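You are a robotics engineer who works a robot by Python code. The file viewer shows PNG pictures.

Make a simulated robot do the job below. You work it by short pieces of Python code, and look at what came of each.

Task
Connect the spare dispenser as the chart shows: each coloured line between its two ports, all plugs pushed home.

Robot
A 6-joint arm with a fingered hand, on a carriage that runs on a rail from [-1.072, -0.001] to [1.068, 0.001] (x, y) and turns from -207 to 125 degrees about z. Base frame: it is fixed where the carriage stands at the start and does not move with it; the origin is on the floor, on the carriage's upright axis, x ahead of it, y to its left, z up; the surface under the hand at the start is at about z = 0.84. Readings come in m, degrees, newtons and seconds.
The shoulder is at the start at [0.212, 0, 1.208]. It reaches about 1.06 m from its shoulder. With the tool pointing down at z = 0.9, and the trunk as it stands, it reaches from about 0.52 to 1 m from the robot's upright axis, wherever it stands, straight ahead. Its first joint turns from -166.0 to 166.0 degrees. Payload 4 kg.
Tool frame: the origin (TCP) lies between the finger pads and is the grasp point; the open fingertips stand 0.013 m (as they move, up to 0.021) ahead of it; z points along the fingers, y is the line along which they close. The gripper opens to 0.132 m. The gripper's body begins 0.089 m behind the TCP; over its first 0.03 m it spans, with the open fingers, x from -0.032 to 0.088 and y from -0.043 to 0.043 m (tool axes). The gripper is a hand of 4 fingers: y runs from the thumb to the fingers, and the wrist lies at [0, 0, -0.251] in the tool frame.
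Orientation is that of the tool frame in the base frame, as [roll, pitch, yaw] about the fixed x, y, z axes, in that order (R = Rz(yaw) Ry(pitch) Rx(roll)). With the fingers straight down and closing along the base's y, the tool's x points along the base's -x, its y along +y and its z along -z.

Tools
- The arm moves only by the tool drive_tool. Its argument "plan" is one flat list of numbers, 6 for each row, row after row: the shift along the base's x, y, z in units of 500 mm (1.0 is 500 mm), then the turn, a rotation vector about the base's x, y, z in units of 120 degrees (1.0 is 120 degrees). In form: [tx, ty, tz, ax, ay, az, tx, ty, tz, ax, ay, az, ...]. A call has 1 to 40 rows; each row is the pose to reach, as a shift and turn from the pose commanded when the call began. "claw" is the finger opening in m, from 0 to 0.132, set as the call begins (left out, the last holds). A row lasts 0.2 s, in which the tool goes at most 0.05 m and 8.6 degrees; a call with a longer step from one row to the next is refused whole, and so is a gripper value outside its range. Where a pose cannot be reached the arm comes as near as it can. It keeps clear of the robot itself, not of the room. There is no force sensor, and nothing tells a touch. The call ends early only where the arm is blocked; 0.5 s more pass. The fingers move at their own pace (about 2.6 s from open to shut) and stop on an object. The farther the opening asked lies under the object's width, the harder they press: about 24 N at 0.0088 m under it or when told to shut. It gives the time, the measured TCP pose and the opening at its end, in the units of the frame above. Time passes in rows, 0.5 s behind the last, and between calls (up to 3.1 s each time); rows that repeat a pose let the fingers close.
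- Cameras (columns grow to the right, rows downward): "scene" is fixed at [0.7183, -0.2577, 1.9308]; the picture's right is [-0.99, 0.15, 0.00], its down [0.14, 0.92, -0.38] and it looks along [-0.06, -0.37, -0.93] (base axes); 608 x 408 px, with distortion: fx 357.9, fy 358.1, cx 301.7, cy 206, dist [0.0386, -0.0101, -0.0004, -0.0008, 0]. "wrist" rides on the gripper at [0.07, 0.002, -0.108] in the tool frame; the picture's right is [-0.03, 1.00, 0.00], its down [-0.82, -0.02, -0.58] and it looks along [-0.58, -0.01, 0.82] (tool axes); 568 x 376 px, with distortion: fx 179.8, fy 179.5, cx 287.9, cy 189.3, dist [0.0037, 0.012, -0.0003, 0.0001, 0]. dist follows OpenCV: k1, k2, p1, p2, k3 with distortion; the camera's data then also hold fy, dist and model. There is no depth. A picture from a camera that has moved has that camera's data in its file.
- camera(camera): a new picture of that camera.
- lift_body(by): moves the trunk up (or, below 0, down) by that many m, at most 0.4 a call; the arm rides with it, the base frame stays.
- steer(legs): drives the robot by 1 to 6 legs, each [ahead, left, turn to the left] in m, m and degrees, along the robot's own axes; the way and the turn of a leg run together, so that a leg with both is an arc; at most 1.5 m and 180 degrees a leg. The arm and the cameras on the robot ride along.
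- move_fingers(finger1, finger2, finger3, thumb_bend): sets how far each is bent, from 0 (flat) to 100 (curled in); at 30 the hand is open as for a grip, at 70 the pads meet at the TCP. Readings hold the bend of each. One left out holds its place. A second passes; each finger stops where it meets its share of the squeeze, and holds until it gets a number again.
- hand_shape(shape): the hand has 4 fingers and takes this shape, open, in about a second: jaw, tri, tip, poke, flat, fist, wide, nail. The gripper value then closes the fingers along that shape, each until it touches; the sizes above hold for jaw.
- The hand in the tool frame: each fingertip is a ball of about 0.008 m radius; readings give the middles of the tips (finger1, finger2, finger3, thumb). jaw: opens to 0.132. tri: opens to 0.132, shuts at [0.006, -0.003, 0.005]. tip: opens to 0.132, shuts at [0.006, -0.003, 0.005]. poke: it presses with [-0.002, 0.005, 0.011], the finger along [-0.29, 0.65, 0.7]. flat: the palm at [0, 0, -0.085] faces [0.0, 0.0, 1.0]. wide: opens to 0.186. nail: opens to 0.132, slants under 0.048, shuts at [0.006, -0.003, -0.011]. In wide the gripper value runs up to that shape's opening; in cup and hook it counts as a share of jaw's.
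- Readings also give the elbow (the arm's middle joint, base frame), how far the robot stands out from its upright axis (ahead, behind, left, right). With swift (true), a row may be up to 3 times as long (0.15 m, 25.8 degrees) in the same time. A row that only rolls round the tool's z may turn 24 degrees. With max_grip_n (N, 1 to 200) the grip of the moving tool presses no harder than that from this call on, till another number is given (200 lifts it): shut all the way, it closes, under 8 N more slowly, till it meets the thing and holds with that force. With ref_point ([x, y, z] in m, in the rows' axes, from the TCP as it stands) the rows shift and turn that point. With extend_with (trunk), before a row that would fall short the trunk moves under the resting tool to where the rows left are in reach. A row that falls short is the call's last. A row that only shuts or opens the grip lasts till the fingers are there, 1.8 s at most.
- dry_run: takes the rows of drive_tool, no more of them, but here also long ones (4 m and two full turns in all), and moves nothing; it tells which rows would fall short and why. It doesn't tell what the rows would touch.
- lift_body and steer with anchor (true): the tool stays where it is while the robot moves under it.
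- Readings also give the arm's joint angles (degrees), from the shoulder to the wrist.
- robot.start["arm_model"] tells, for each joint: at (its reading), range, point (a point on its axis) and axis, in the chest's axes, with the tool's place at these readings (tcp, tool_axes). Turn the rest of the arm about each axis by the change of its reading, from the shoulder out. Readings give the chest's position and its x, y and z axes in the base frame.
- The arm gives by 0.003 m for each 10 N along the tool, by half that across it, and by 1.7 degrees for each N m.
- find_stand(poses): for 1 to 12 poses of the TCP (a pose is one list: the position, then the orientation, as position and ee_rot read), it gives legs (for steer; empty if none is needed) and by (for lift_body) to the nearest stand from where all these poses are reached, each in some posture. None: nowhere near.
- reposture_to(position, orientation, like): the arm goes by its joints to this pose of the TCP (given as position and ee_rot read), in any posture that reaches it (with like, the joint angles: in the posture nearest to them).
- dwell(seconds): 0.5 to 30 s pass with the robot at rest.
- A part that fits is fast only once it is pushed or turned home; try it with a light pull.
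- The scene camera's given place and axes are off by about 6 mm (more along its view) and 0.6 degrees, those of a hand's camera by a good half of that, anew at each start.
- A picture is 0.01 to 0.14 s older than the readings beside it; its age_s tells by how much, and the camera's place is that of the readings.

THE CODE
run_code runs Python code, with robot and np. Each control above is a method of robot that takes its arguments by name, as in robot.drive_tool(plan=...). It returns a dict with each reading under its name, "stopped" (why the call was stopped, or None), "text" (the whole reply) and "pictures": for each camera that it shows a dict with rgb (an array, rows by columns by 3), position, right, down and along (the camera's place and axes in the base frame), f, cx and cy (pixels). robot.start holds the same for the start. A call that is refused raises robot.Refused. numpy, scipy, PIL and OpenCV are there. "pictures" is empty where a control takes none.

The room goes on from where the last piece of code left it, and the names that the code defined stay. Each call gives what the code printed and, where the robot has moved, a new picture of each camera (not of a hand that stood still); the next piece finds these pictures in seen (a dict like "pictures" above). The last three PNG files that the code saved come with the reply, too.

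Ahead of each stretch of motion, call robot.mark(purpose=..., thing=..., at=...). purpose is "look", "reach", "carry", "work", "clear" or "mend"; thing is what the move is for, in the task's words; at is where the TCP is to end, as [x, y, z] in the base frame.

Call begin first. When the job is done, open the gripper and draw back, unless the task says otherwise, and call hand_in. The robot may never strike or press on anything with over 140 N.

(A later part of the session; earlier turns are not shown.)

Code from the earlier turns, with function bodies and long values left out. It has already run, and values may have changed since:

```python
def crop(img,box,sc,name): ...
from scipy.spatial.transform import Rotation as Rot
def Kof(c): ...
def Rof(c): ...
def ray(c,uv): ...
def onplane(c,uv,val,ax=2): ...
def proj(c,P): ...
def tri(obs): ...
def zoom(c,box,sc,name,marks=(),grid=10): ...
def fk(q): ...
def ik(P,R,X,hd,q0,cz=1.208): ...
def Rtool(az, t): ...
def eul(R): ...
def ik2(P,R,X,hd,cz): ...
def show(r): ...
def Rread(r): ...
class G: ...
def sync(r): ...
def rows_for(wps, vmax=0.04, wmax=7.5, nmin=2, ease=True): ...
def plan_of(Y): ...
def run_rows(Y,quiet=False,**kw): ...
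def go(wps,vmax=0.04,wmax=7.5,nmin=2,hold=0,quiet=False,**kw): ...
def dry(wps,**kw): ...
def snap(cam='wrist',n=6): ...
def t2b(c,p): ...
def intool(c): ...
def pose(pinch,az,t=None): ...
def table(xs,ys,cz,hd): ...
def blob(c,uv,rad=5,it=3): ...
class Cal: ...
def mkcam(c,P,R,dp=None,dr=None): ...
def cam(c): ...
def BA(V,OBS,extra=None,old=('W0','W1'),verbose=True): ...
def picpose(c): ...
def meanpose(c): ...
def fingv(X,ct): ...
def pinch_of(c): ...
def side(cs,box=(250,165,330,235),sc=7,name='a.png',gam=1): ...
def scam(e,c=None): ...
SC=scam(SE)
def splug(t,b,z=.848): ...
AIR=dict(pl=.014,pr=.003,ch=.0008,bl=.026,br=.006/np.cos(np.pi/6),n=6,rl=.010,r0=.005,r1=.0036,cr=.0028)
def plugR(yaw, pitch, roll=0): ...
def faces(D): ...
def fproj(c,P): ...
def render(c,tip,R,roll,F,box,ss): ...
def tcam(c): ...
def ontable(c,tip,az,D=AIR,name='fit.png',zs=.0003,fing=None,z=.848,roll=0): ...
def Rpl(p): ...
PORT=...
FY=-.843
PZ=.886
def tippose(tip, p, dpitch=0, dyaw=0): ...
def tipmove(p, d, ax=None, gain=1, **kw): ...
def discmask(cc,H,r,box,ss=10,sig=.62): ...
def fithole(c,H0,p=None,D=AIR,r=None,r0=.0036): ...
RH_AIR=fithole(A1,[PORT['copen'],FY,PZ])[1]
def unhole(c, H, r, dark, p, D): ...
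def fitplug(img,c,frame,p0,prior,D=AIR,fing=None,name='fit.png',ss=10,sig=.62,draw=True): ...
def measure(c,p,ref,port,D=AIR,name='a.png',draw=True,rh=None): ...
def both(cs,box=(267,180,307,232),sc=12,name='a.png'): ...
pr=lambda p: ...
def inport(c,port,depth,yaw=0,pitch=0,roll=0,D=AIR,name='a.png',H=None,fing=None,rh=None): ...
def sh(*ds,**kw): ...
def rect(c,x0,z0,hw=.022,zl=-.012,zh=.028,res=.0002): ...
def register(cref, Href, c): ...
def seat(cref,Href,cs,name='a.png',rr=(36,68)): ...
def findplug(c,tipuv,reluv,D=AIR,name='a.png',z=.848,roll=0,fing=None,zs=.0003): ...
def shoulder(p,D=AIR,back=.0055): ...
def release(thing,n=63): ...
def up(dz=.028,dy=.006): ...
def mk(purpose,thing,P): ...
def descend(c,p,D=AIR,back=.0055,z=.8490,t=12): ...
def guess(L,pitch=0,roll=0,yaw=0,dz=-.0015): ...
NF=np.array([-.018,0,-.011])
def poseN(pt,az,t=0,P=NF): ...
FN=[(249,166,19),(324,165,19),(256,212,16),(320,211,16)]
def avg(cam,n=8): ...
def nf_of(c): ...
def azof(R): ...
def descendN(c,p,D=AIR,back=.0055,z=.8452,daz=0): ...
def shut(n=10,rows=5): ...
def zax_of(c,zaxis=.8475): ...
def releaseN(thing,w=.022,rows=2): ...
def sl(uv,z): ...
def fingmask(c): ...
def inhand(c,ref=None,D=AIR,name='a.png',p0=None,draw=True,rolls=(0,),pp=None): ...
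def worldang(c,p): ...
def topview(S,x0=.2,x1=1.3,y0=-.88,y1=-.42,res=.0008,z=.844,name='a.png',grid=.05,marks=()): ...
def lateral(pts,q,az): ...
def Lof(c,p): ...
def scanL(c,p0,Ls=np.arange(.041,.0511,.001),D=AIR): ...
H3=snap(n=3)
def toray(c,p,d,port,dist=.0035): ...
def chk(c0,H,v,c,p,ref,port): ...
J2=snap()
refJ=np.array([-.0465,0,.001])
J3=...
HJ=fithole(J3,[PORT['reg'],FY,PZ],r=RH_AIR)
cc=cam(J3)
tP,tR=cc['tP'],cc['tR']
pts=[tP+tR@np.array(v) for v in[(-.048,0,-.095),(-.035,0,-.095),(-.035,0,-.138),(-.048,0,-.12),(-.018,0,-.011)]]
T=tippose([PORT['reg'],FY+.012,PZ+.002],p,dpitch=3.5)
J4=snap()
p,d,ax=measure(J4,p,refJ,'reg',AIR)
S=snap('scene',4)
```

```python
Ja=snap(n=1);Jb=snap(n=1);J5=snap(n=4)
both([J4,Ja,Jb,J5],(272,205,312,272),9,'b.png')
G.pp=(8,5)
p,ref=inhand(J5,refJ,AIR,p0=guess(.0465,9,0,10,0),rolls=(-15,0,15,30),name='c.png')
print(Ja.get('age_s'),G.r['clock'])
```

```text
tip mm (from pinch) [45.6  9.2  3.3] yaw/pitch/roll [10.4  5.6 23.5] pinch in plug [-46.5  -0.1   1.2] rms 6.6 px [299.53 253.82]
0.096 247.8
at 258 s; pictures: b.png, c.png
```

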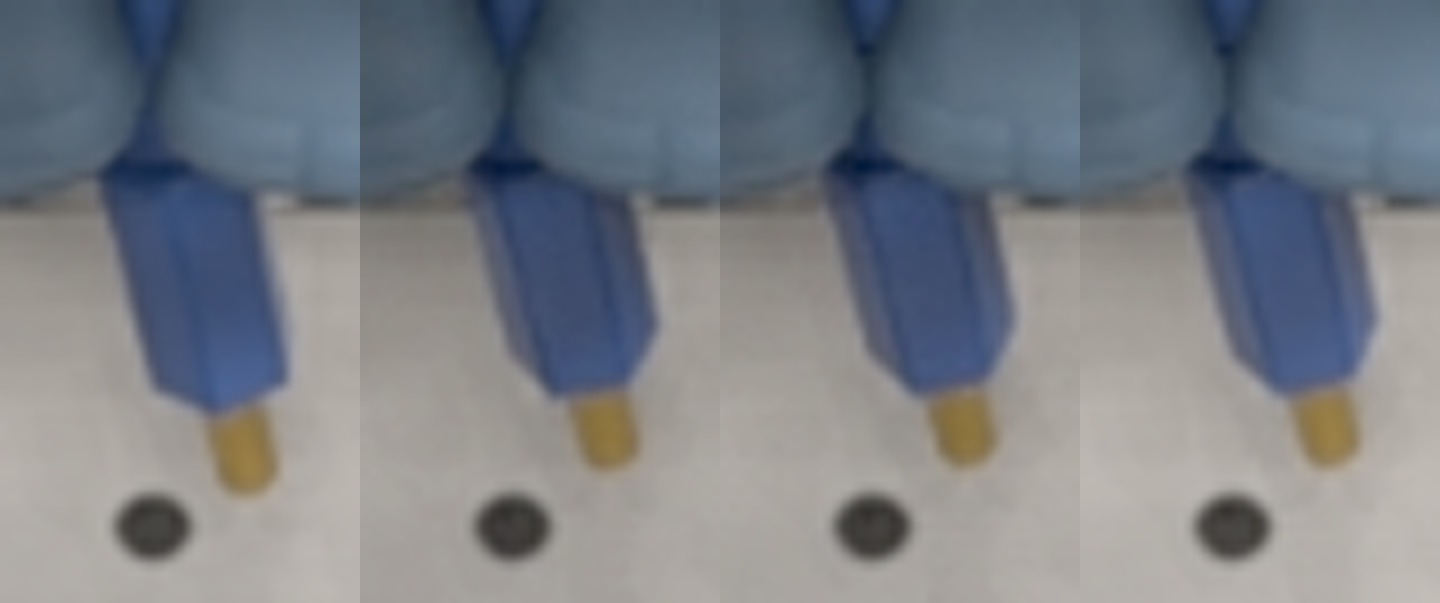

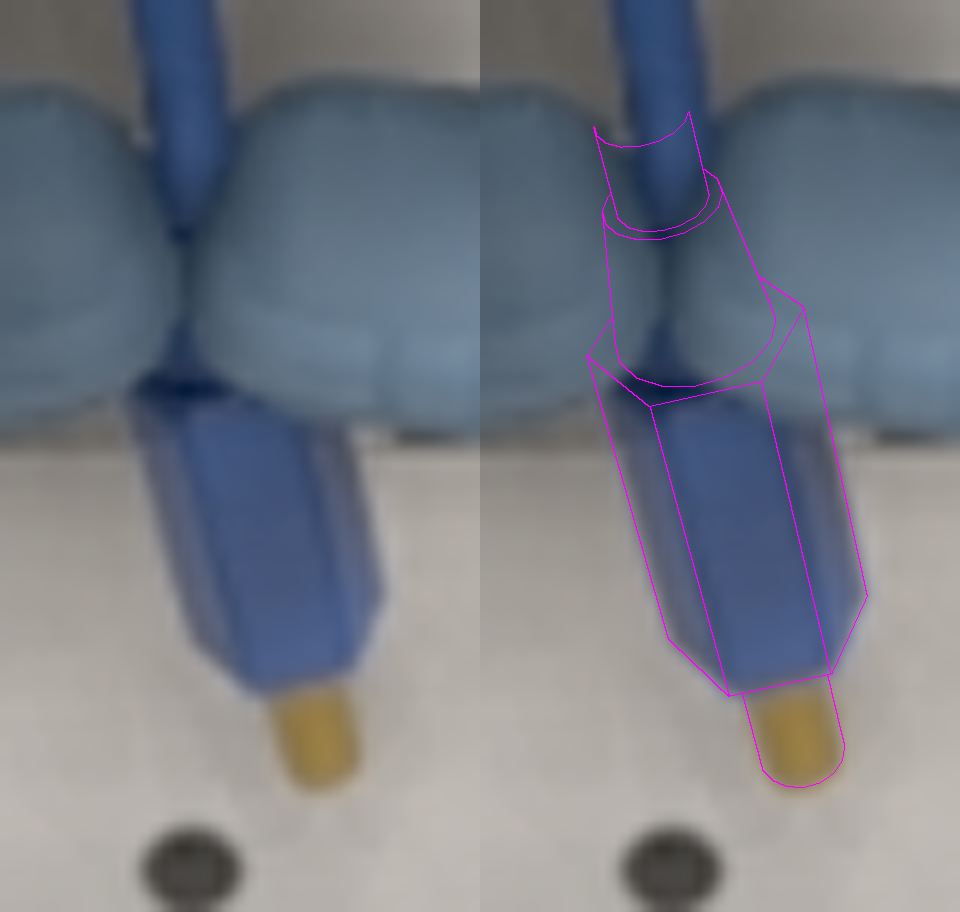

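```python
p,d,ax=measure(J5,p,refJ,'reg',AIR,draw=False)
HJ=fithole(J5,[PORT['reg'],FY,PZ],p,AIR,RH_AIR)[0]
Rn=Rot.from_euler('z',-8.5,degrees=True).as_matrix()@Rot.from_rotvec([np.radians(-.8),0,0]).as_matrix()@G.R
cam_t=np.array(tcam(J5)['position']);v=Rn@(cam_t-p[:3]);v=v/v[1];print('ray',v,'t',-np.degrees(np.arcsin(Rn[1,2])),'axis',Rn@Rpl(p)[:,0])
tipc=G.P+G.R@p[:3]+(v*.0048+[0,0,-.0004]-d)
r=go([(tipc-Rn@p[:3],Rn)],vmax=.008)
J6=snap(n=4)
p,d=chk(J5,HJ,v,J6,p,refJ,'reg')
```

```text
tip mm (from pinch) [45.8  9.2  3.2] yaw/pitch/roll [10.3  5.5 23.4] pinch in plug [-46.7  -0.2   1.3] rms 6.6 px [299.5 253.8]
hole px [288.48 263.07] [ 0.3037 -0.843   0.8864] rms 3.9 | tip-hole mm [ 9.4 12.3 -0.4] | world yaw,pitch 11.0 3.3 | tip(cmd)-tip [-0.8  0.4  1.1]
ray [0.0842 1.     0.7265] t -1.46944724432925 axis [ 0.0439 -0.9965  0.0707]
3 rows; cmd [ 0.3029 -0.773   0.8781] err mm [ 0.7 -0.6 -0.2] deg [ 0.16  0.3  -0.19] w 0.0003 q [79.3, 44.1, 0.0, 75.0, -1.1, 62.1, -112.8] t 258.7
tip mm (from pinch) [45.3  9.7  4. ] yaw/pitch/roll [11.1  7.  23.9] pinch in plug [-46.6  -1.    1.7] rms 6.2 px [300.24 254.33]
hole px [299.82 254.24] [ 0.3032 -0.843   0.8875] rms 4.6 | tip-hole mm [0.8 5.2 3.9] | world yaw,pitch 3.1 5.5 | tip(cmd)-tip [-0.2  0.3  0. ]
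registered tip-hole [1.  5.2 4.1] off ray [0.5 0.  0.2]
at 259 s; pictures: scene, wrist, a.png
```

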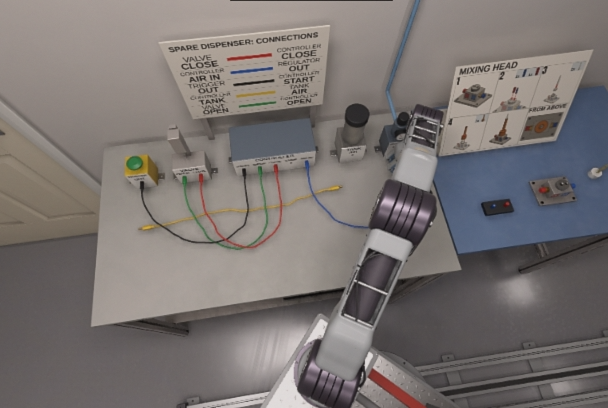

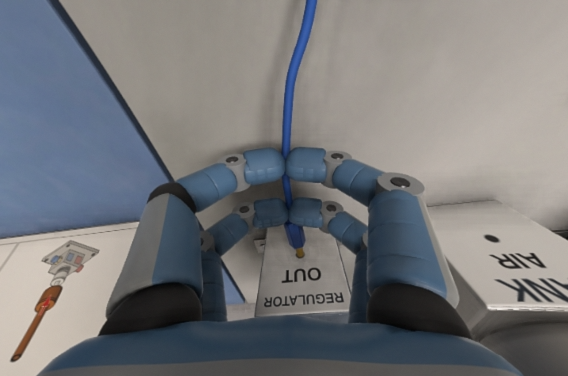

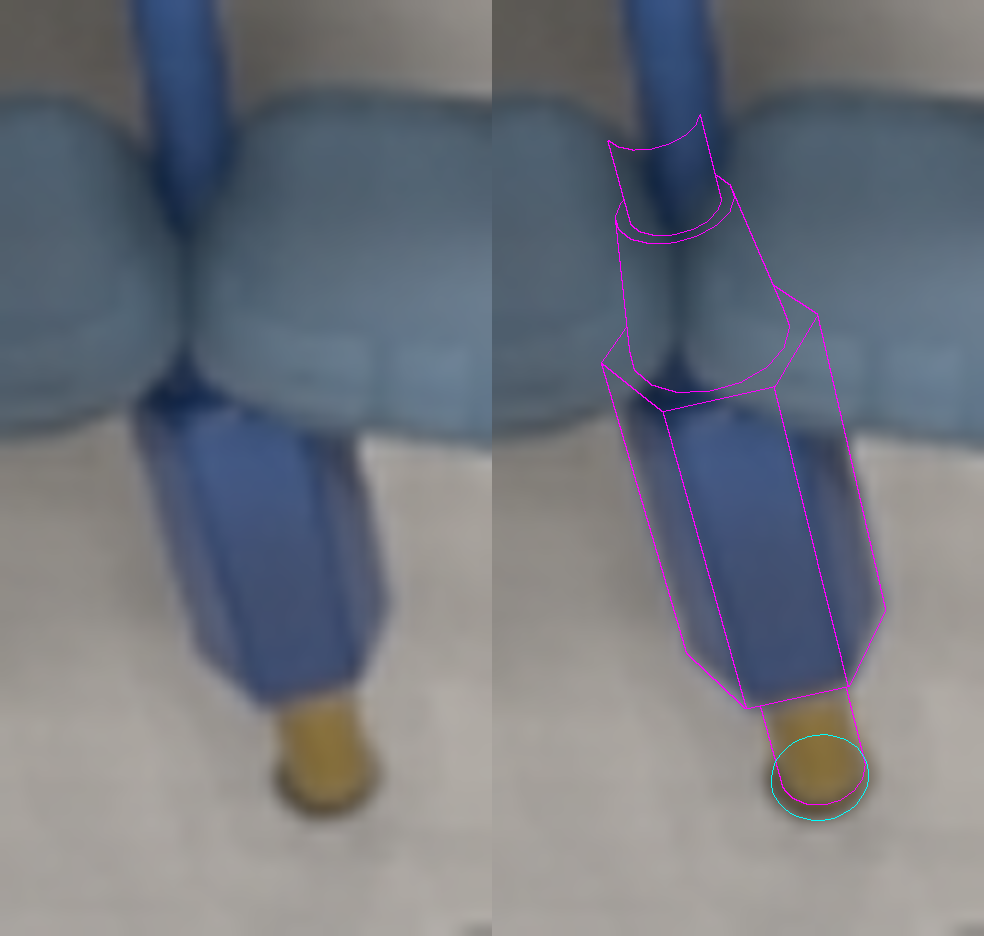

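```python
mk('work','blue line: push plug home in REGULATOR OUT',G.P+[0,-.025,-.001])
r=sh([-.0006,-.0057,-.0043],[-.0006,-.0088,-.0043],vmax=.003)
J7=snap(n=4)
seat(J5,HJ,[J6,J7])
both([J6,J7],(287,240,311,266),20,'b.png')
p2,_=inhand(J7,refJ,AIR,p0=p,name='c.png');print(worldang(J7,p2))
```

```text
6 rows; cmd [ 0.3023 -0.7818  0.8738] err mm [ 0.  -0.4 -1.2] deg [ 0.16  0.3  -0.19] w 0.0003 q [78.9, 45.5, 0.0, 73.1, -1.1, 62.7, -112.6] t 260.3
[ 0.3031 -0.843   0.8874] 0.98 pinch [ 0.3007 -0.7914  0.8887]
[ 0.3037 -0.843   0.886 ] 0.98 pinch [ 0.3005 -0.7997  0.8833]
tip mm (from pinch) [45.4  9.7  3.7] yaw/pitch/roll [11.4  7.4 25.2] pinch in plug [-46.5  -0.4   2.4] rms 6.8 px [300.11 253.98]
(np.float64(3.5), np.float64(5.8))
at 260 s; pictures: scene, wrist, a.png, b.png, c.png
```

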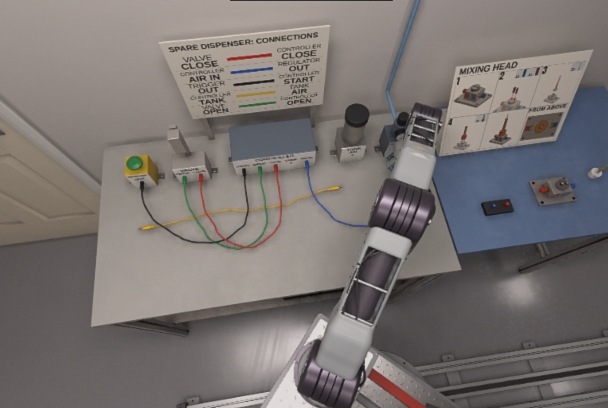

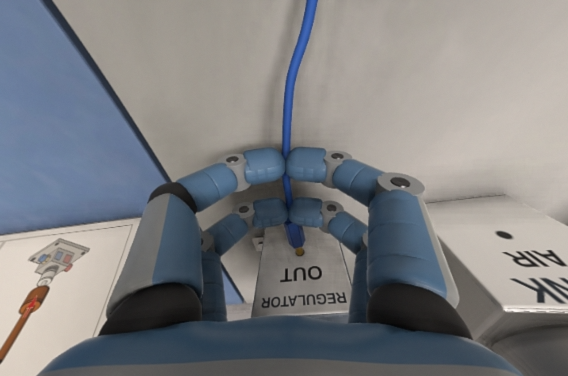

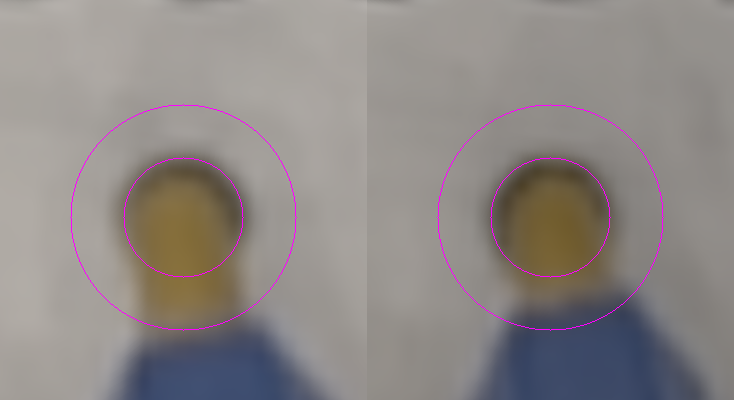

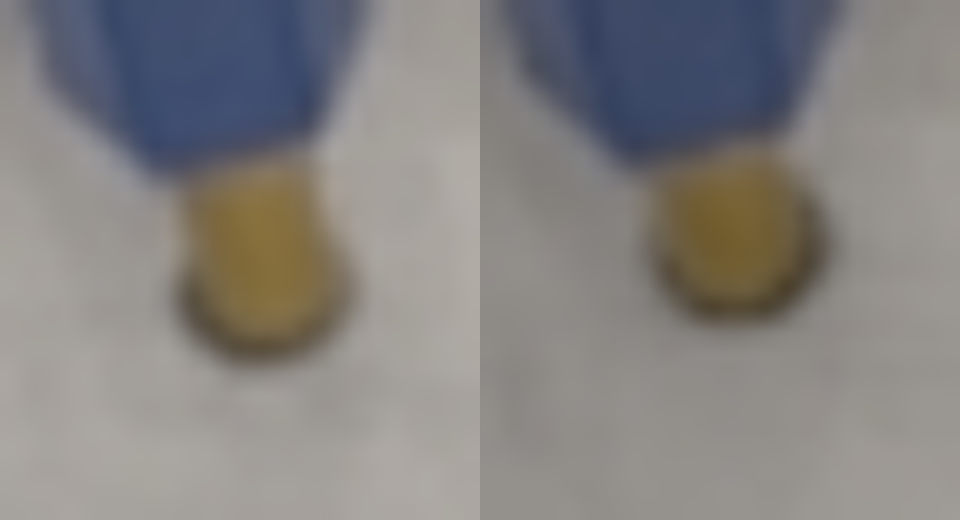

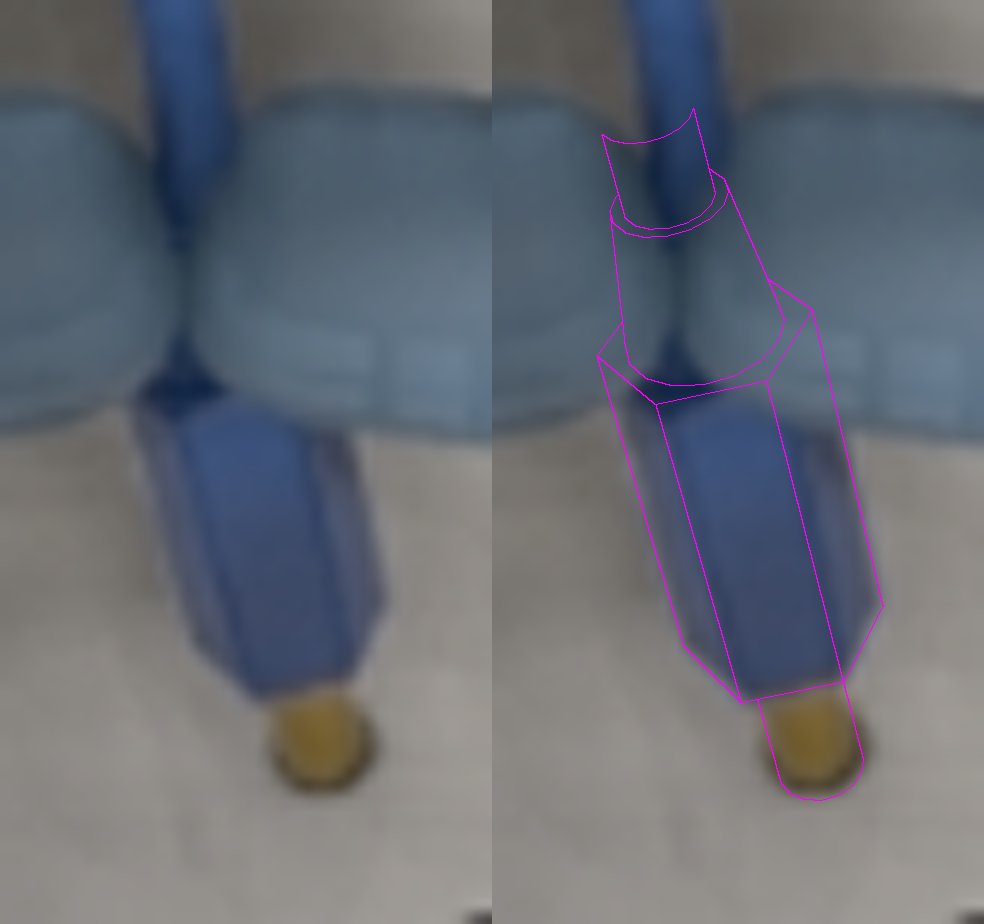

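```python
n0=G.P+G.R@NF;R0=G.R.copy()
def pin_wp(d,dt,dyaw=0):
    R=Rot.from_euler('z',dyaw,degrees=True).as_matrix()@Rot.from_rotvec([np.radians(-dt),0,0]).as_matrix()@R0
    return (n0+np.array(d)-R@NF,R)
W=[pin_wp([.0004,-.0025,.0005],0),pin_wp([.0029,-.007,.0038],3)]
print('t',-np.degrees(np.arcsin(W[-1][1][1,2])))
r=go(W,vmax=.003,max_grip_n=200)
J8=snap(n=4)
seat(J5,HJ,[J7,J8])
G.pp=(0,5);p2,_=inhand(J8,refJ,AIR,p0=guess(.0455,0,25,8,-.002),name='c.png');print(worldang(J8,p2))
```

```text
t 1.5305307184215902
5 rows; cmd [ 0.3052 -0.7894  0.8766] err mm [ 0.7  0.2 -1.3] deg [ 0.23  0.3  -0.2 ] w 0.0003 q [79.0, 44.4, 0.0, 74.9, 0.6, 59.5, -113.4] t 261.5
[ 0.3037 -0.843   0.886 ] 0.98 pinch [ 0.3005 -0.7997  0.8833]
[ 0.3037 -0.843   0.8848] 0.98 pinch [ 0.3037 -0.8055  0.8854]
tip mm (from pinch) [45.8  5.9 -5.7] yaw/pitch/roll [ 6.8 -9.5 24.5] pinch in plug [-46.6  -1.   -2. ] rms 5.4 px [295.29 245.08]
(np.float64(-1.3), np.float64(-8.1))
at 262 s; pictures: scene, wrist, a.png, c.png
```

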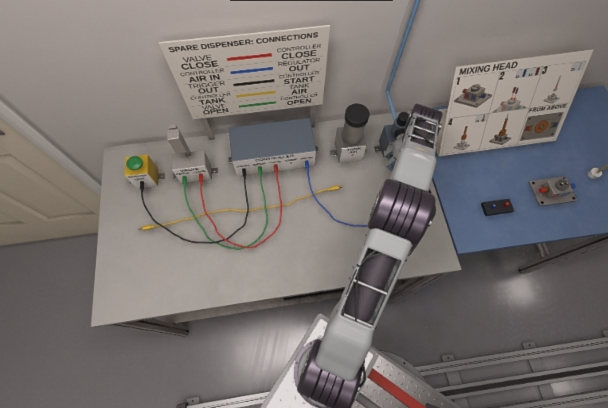

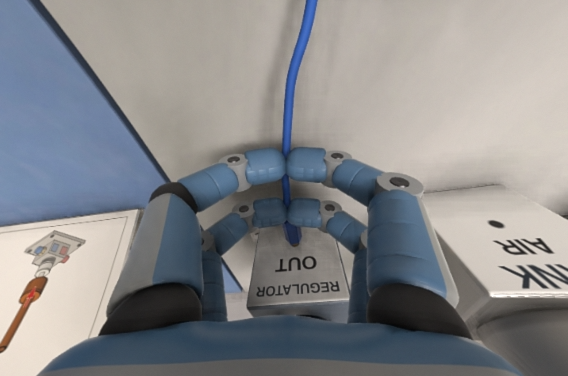

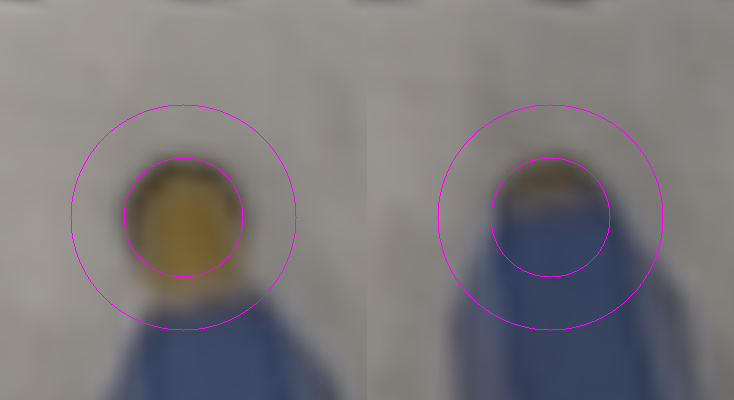

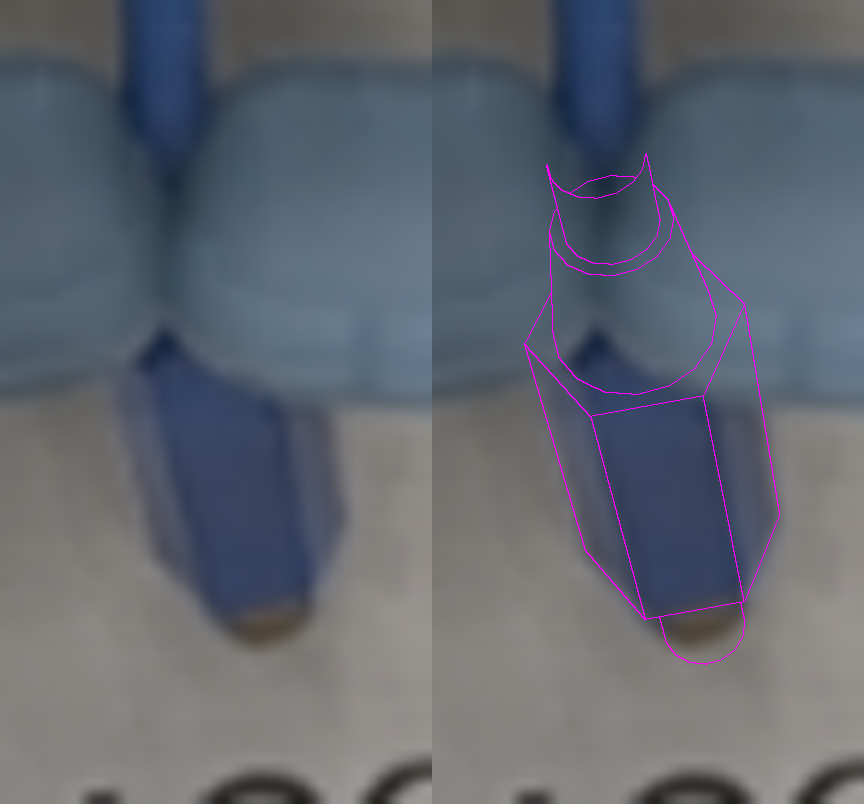

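```python
r=sh([0,-.0145,.0003],vmax=.004)
print('lag',(np.array(r['position'])-G.P)*1e3)
J9=snap(n=4)
seat(J5,HJ,[J8,J9])
both([J8,J9],(260,195,325,265),8,'b.png')
```

```text
6 rows; cmd [ 0.3052 -0.8039  0.8769] err mm [ 1.8  9.5 -1.9] deg [ 0.43  0.27 -0.1 ] w 0.0003 q [78.7, 45.5, 0.0, 72.9, 0.6, 60.8, -113.1] t 262.9
lag [ 1.8483  9.4543 -1.9408]
[ 0.3037 -0.843   0.8848] 0.98 pinch [ 0.3037 -0.8055  0.8854]
[ 0.3039 -0.843   0.886 ] 0.96 pinch [ 0.3039 -0.8127  0.8861]
at 263 s; pictures: scene, wrist, a.png, b.png
```

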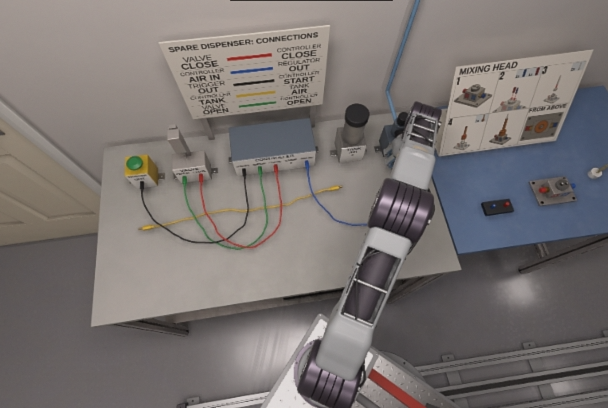

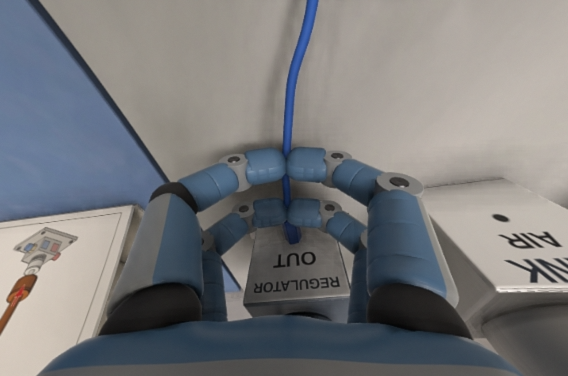

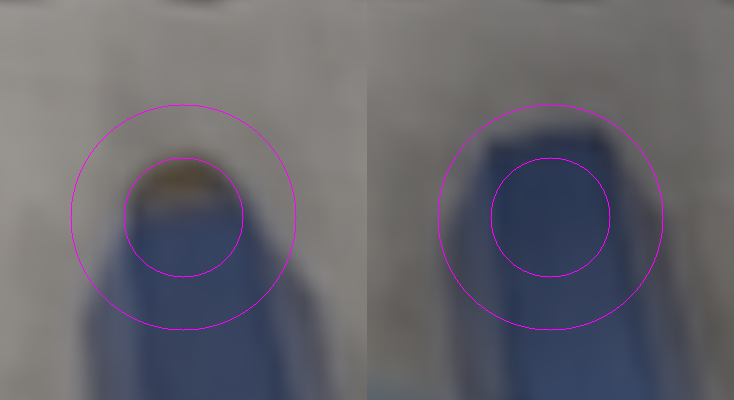

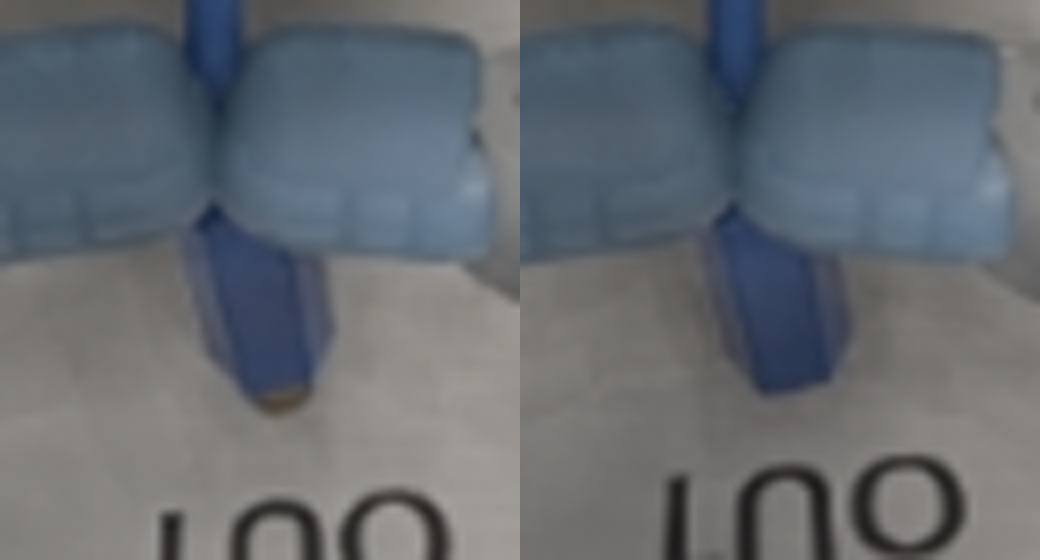

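```python
mk('work','blue line: light pull on plug in REGULATOR OUT',G.P+[0,.0112,0])
r=sh([0,.0112,0],vmax=.005)
print('lag',(np.array(r['position'])-G.P)*1e3)
J10=snap(n=4)
seat(J5,HJ,[J9,J10])
S=snap('scene',8);topview(S,name='b.png');topview(S,.9,1.22,-.86,-.58,.0003,name='c.png',grid=.02)
```

```text
4 rows; cmd [ 0.3052 -0.7927  0.8769] err mm [ 1.4 -0.6 -0.8] deg [ 0.24  0.4  -0.21] w 0.0003 q [78.8, 44.8, 0.0, 73.8, 0.7, 60.1, -113.2] t 264.2
lag [ 1.4483 -0.6457 -0.8408]
[ 0.3039 -0.843   0.886 ] 0.96 pinch [ 0.3039 -0.8127  0.8861]
[ 0.3043 -0.843   0.8868] 0.96 pinch [ 0.3045 -0.8125  0.8874]
at 264 s; pictures: scene, wrist, a.png, b.png, c.png
```

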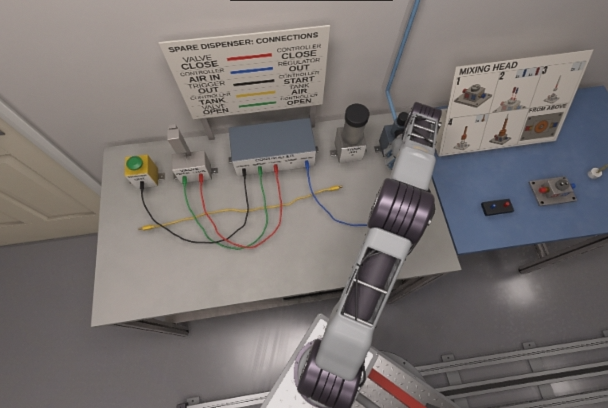

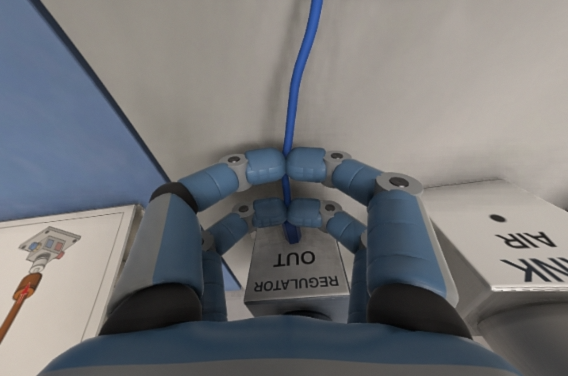

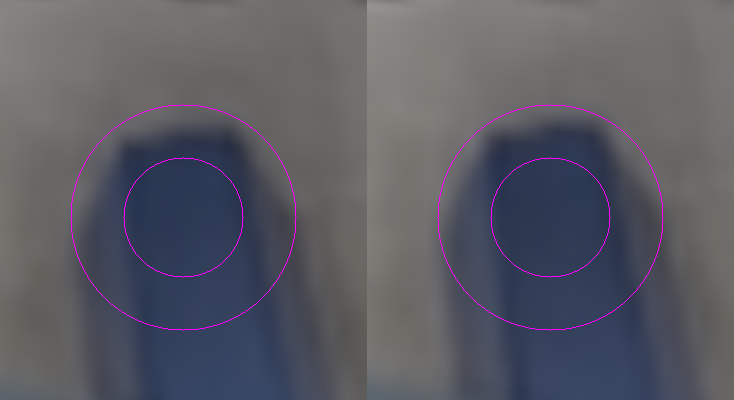

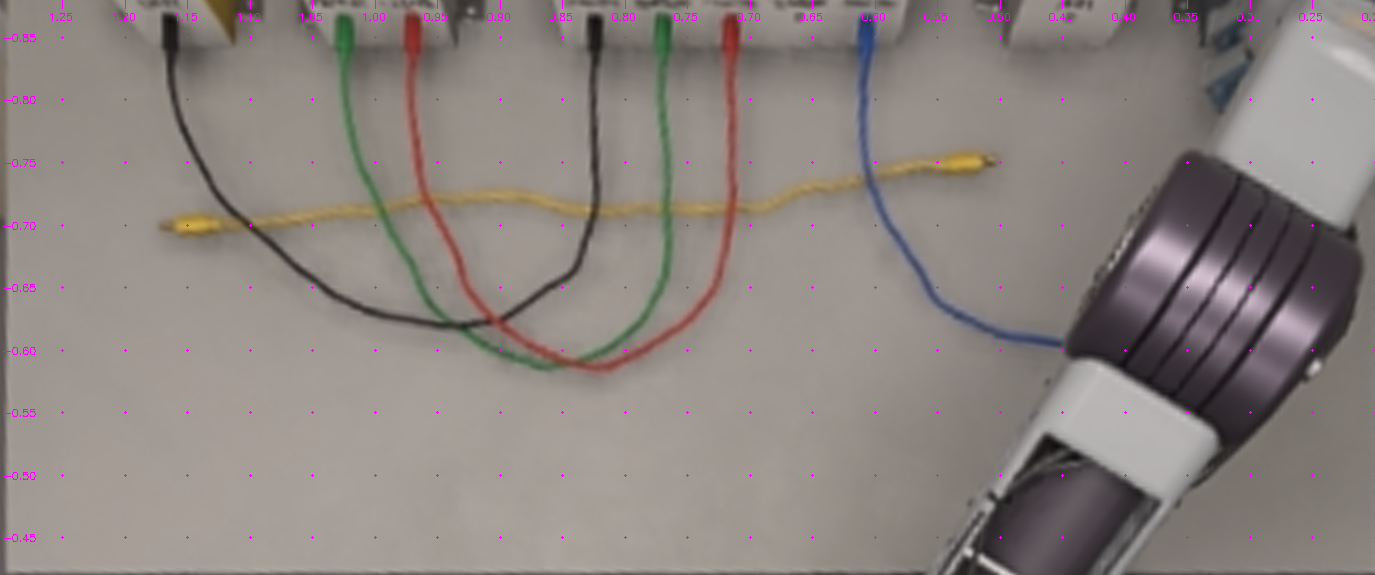

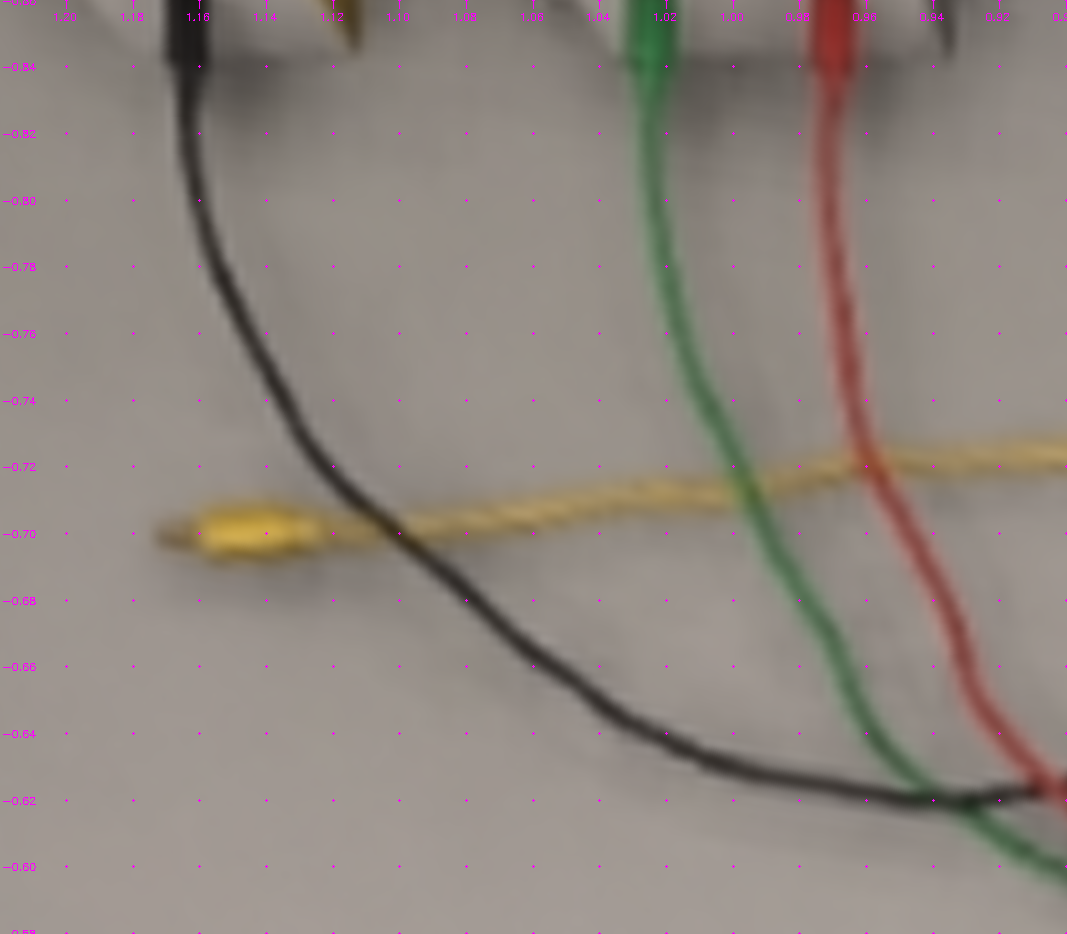

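```python
r=sh([0,.0015,0],vmax=.004)
print('lag',(np.array(r['position'])-G.P)*1e3)
J11=snap(n=4)
seat(J5,HJ,[J10,J11])
pre=poseN([1.174,-.699,.888],2)
W=[up(.03,.012),poseN([.42,-.72,.965],-88),poseN([.85,-.69,.975],-40),poseN([1.14,-.697,.935],-3),pre]
dry(W,vmax=.048)
dry(W+[poseN([1.174,-.699,.857],2),poseN([1.127,-.701,.8452],2)],vmax=.048)
```

```text
2 rows; cmd [ 0.3052 -0.7912  0.8769] err mm [ 1.1 -1.6  0.9] deg [ 0.24  0.4  -0.21] w 0.0003 q [78.9, 44.7, 0.0, 74.0, 0.7, 59.9, -113.3] t 265.2
lag [ 1.1483 -1.6457  0.8592]
[ 0.3043 -0.843   0.8868] 0.96 pinch [ 0.3045 -0.8125  0.8874]
[ 0.3043 -0.843   0.8864] 0.96 pinch [ 0.3042 -0.8102  0.8878]
every row is in reach
fingertips at the last pose, as now bent (base frame): [[1.139, -0.695, 0.886], [1.174, -0.693, 0.888], [1.175, -0.708, 0.886], [1.139, -0.709, 0.885]]
every row is in reach
fingertips at the last pose, as now bent (base frame): [[1.092, -0.697, 0.843], [1.127, -0.695, 0.846], [1.128, -0.71, 0.844], [1.092, -0.711, 0.843]]
at 265 s; pictures: scene, wrist, a.png
```

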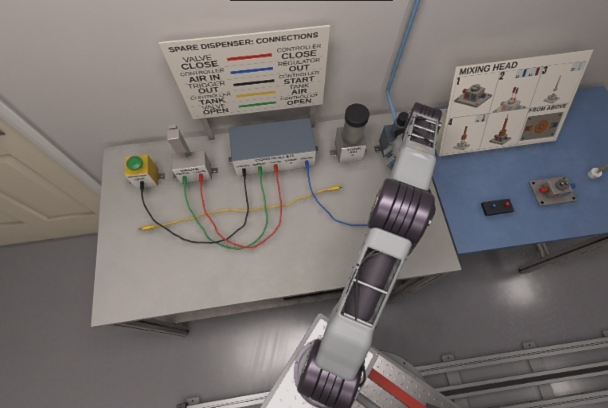

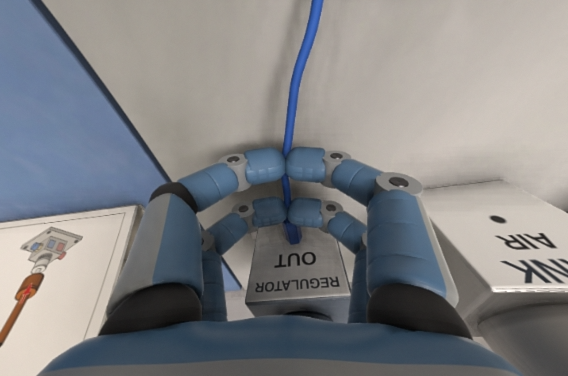

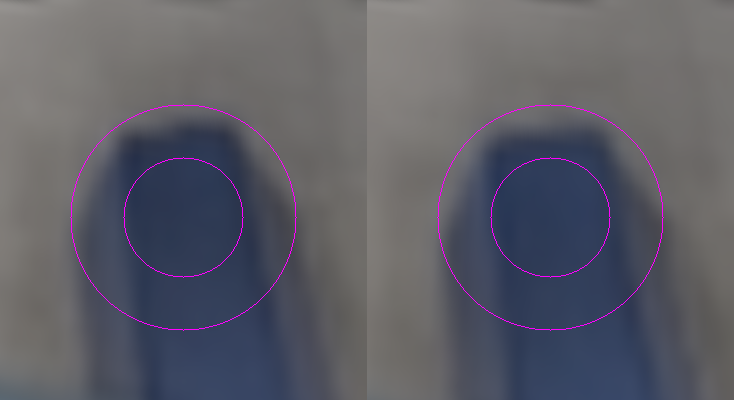

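```python
releaseN('blue line plug in REGULATOR OUT',w=.022)
mk('reach','yellow line: left plug',poseN([1.127,-.701,.8452],2)[0])
W=[up(.03,.012),poseN([.42,-.72,.965],-88),poseN([.85,-.69,.975],-40),poseN([1.14,-.697,.935],-3),pre]
r=go(W,vmax=.046)
K0=snap(); zoom(K0,(130,0,400,230),4,'a.png')
S=snap('scene',6);topview(S,name='b.png')
```

```text
23 rows; cmd [ 1.156  -0.6996  0.877 ] err mm [ 0.9 -0.1 -1.4] deg [ 0.  -0.1  0.1] w 0.0231 q [2.3, 48.9, 0.0, 66.0, -0.1, 65.0, -136.4] t 271.3
at 271 s; pictures: scene, wrist, a.png, b.png
```

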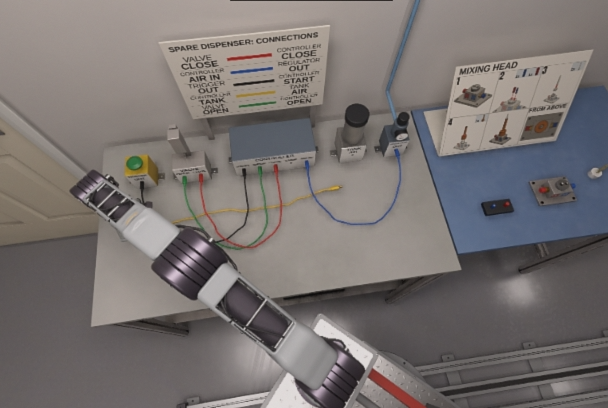

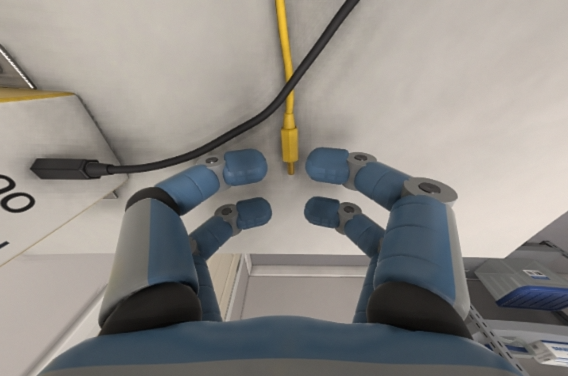

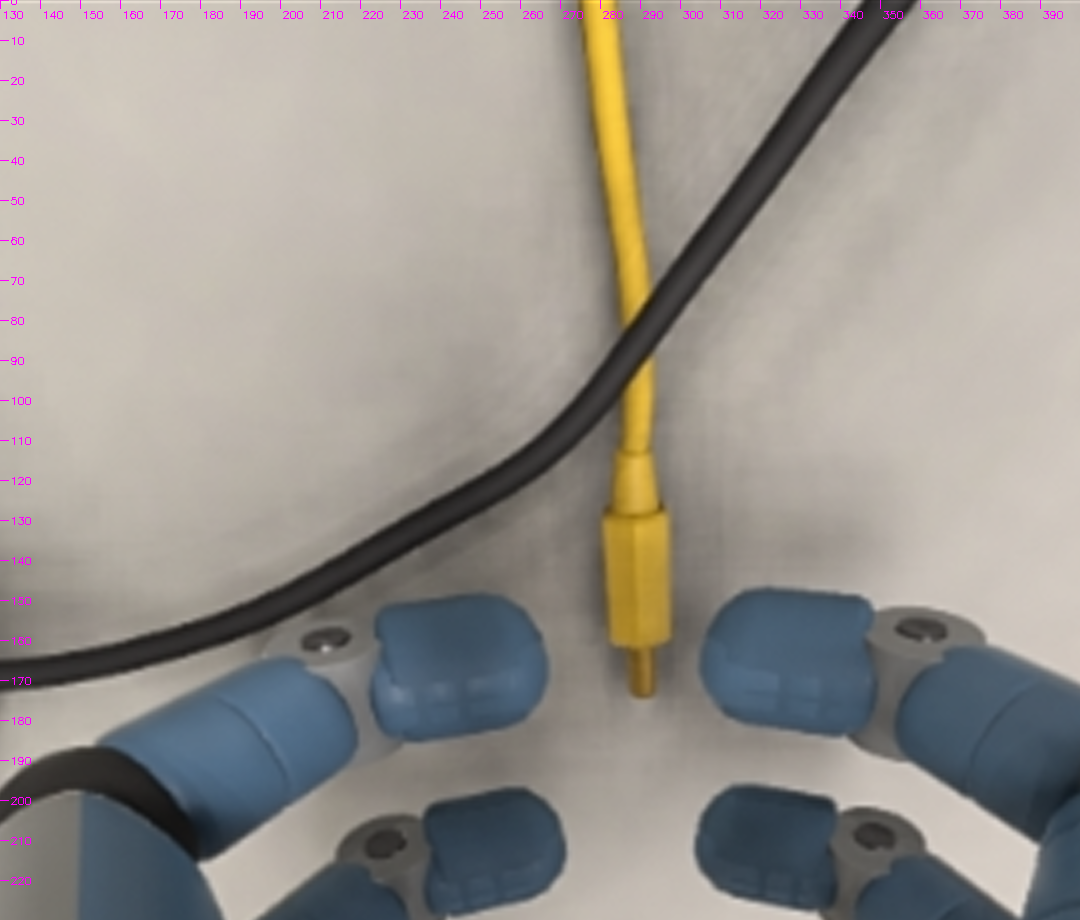

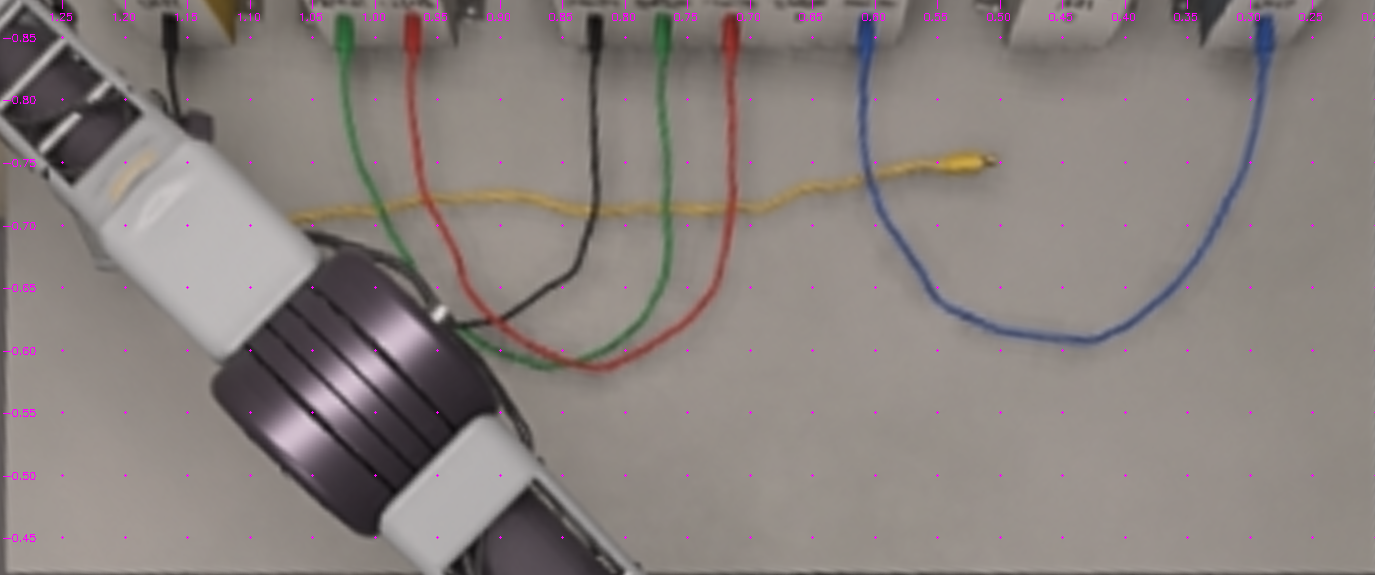

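```python
pK=findplug(K0,(290.5,173),(288.3,113),AIR,roll=[0,15,30,45],fing=FN)
cc=cam(K0)
app=np.array([(1.163,-.82),(1.160,-.80),(1.155,-.78),(1.145,-.76),(1.135,-.74),(1.122,-.72),(1.10,-.70),(1.08,-.68),(1.06,-.662),(1.04,-.648),(1.0,-.63)])
tt=np.linspace(0,len(app)-1,400);A=np.c_[np.interp(tt,range(len(app)),app[:,0]),np.interp(tt,range(len(app)),app[:,1])]
for uv in[(130,168),(170,162),(200,150),(230,133),(265,113),(289,84),(320,43),(350,3)]:
    best=None
    for z in np.arange(.843,.895,.0005):
        X=onplane(cc,uv,z);Y=onplane(SC,proj(SC,X),.844);e=np.linalg.norm(A-Y[:2],axis=1).min()
        if best is None or e<best[0]: best=(e,X)
    print(uv,best[1].round(4),round(best[0]*1e3,1))
q=shoulder(pK,AIR,.0055);print(q,nf_of(K0),azof(cc['tR']))
lateral([('yel',(289.3,100)),('yel',(287.5,65)),('yel',(284.5,40)),('yel',(280.5,10))],q,pK[3])
```

```text
by hand: len 0.0489 az 3.1 | fit tip [ 1.1677 -0.6975  0.8481] az,pitch,roll [ 3.4  0.9 57. ] rms 7.4
(130, 168) [ 1.1477 -0.8029  0.878 ] 1.6
(170, 162) [ 1.1557 -0.7932  0.8535] 0.1
(200, 150) [ 1.1498 -0.7722  0.843 ] 1.4
(230, 133) [ 1.1353 -0.7451  0.843 ] 2.2
(265, 113) [ 1.1181 -0.716   0.852 ] 0.1
(289, 84) [ 1.1007 -0.6999  0.8535] 0.1
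(320, 43) [ 1.0805 -0.6817  0.843 ] 0.8
(350, 3) [ 1.0643 -0.6676  0.843 ] 1.3
[ 1.1231 -0.7002  0.8495] [ 1.176  -0.6999  0.8874] 2.0433858125670894
yel (289.3, 100) [ 1.1113 -0.6995  0.8438] along,lat mm -11.8 1.4
yel (287.5, 65) [ 1.0914 -0.701   0.8438] along,lat mm -31.7 1.1
yel (284.5, 40) [ 1.0795 -0.7029  0.8438] along,lat mm -43.7 -0.1
yel (280.5, 10) [ 1.0673 -0.7051  0.8438] along,lat mm -56.1 -1.5
at 271 s; pictures: a.png
```

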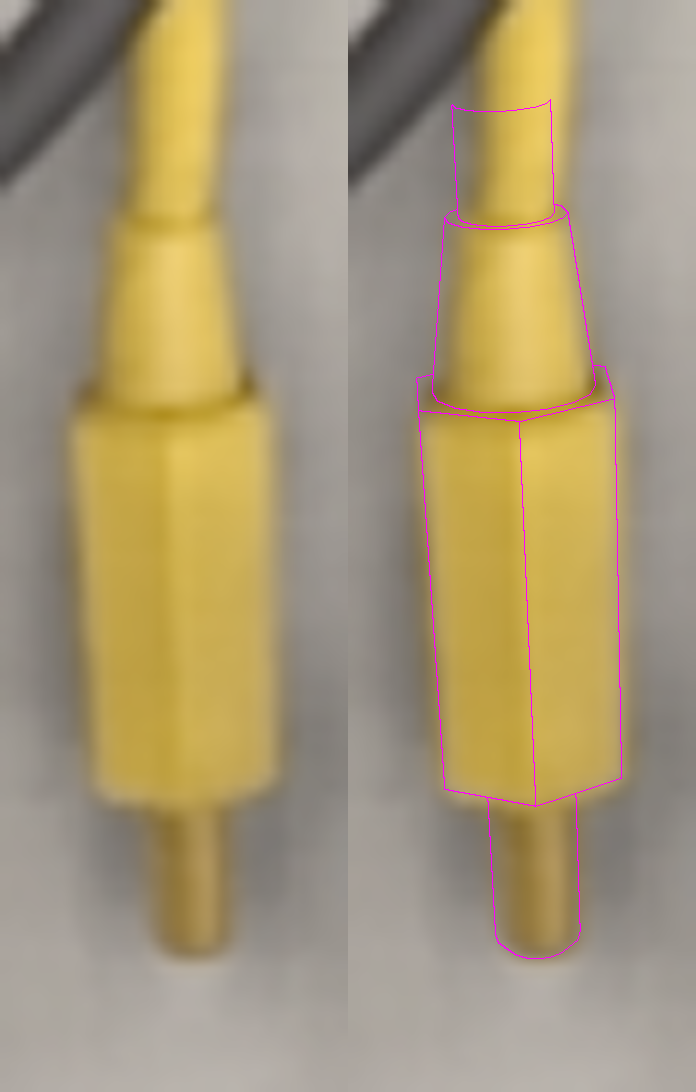

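```python
az=azof(G.R)+(pK[3]-azof(cc['tR']))-1.0
qc=G.P+G.R@NF+(q-nf_of(K0));a=np.array([np.cos(np.radians(pK[3])),np.sin(np.radians(pK[3])),0])
def at(s,z): X=qc+a*s;X[2]=z;return poseN(X,az)
W=[at(.053,.862),at(.044,.8535),at(.008,.8525),at(0,.8515),at(0,.8452)]
r=go(W,vmax=.014)
K1=snap();zoom(K1,(180,60,400,270),5,'a.png');print(r['fingertips'])
```

```text
8 rows; cmd [ 1.1031 -0.7     0.8342] err mm [1.5 0.6 0.8] deg [-0.29 -0.21  0.11] w 0.0229 q [5.6, 46.0, 0.0, 78.3, 0.0, 55.4, -140.2] t 273.4
[[0.0185, 0.0197, -0.0116], [-0.019, 0.0193, -0.011], [-0.018, -0.0186, -0.0118], [0.0183, -0.0201, -0.0108]]
at 273 s; pictures: scene, wrist, a.png
```

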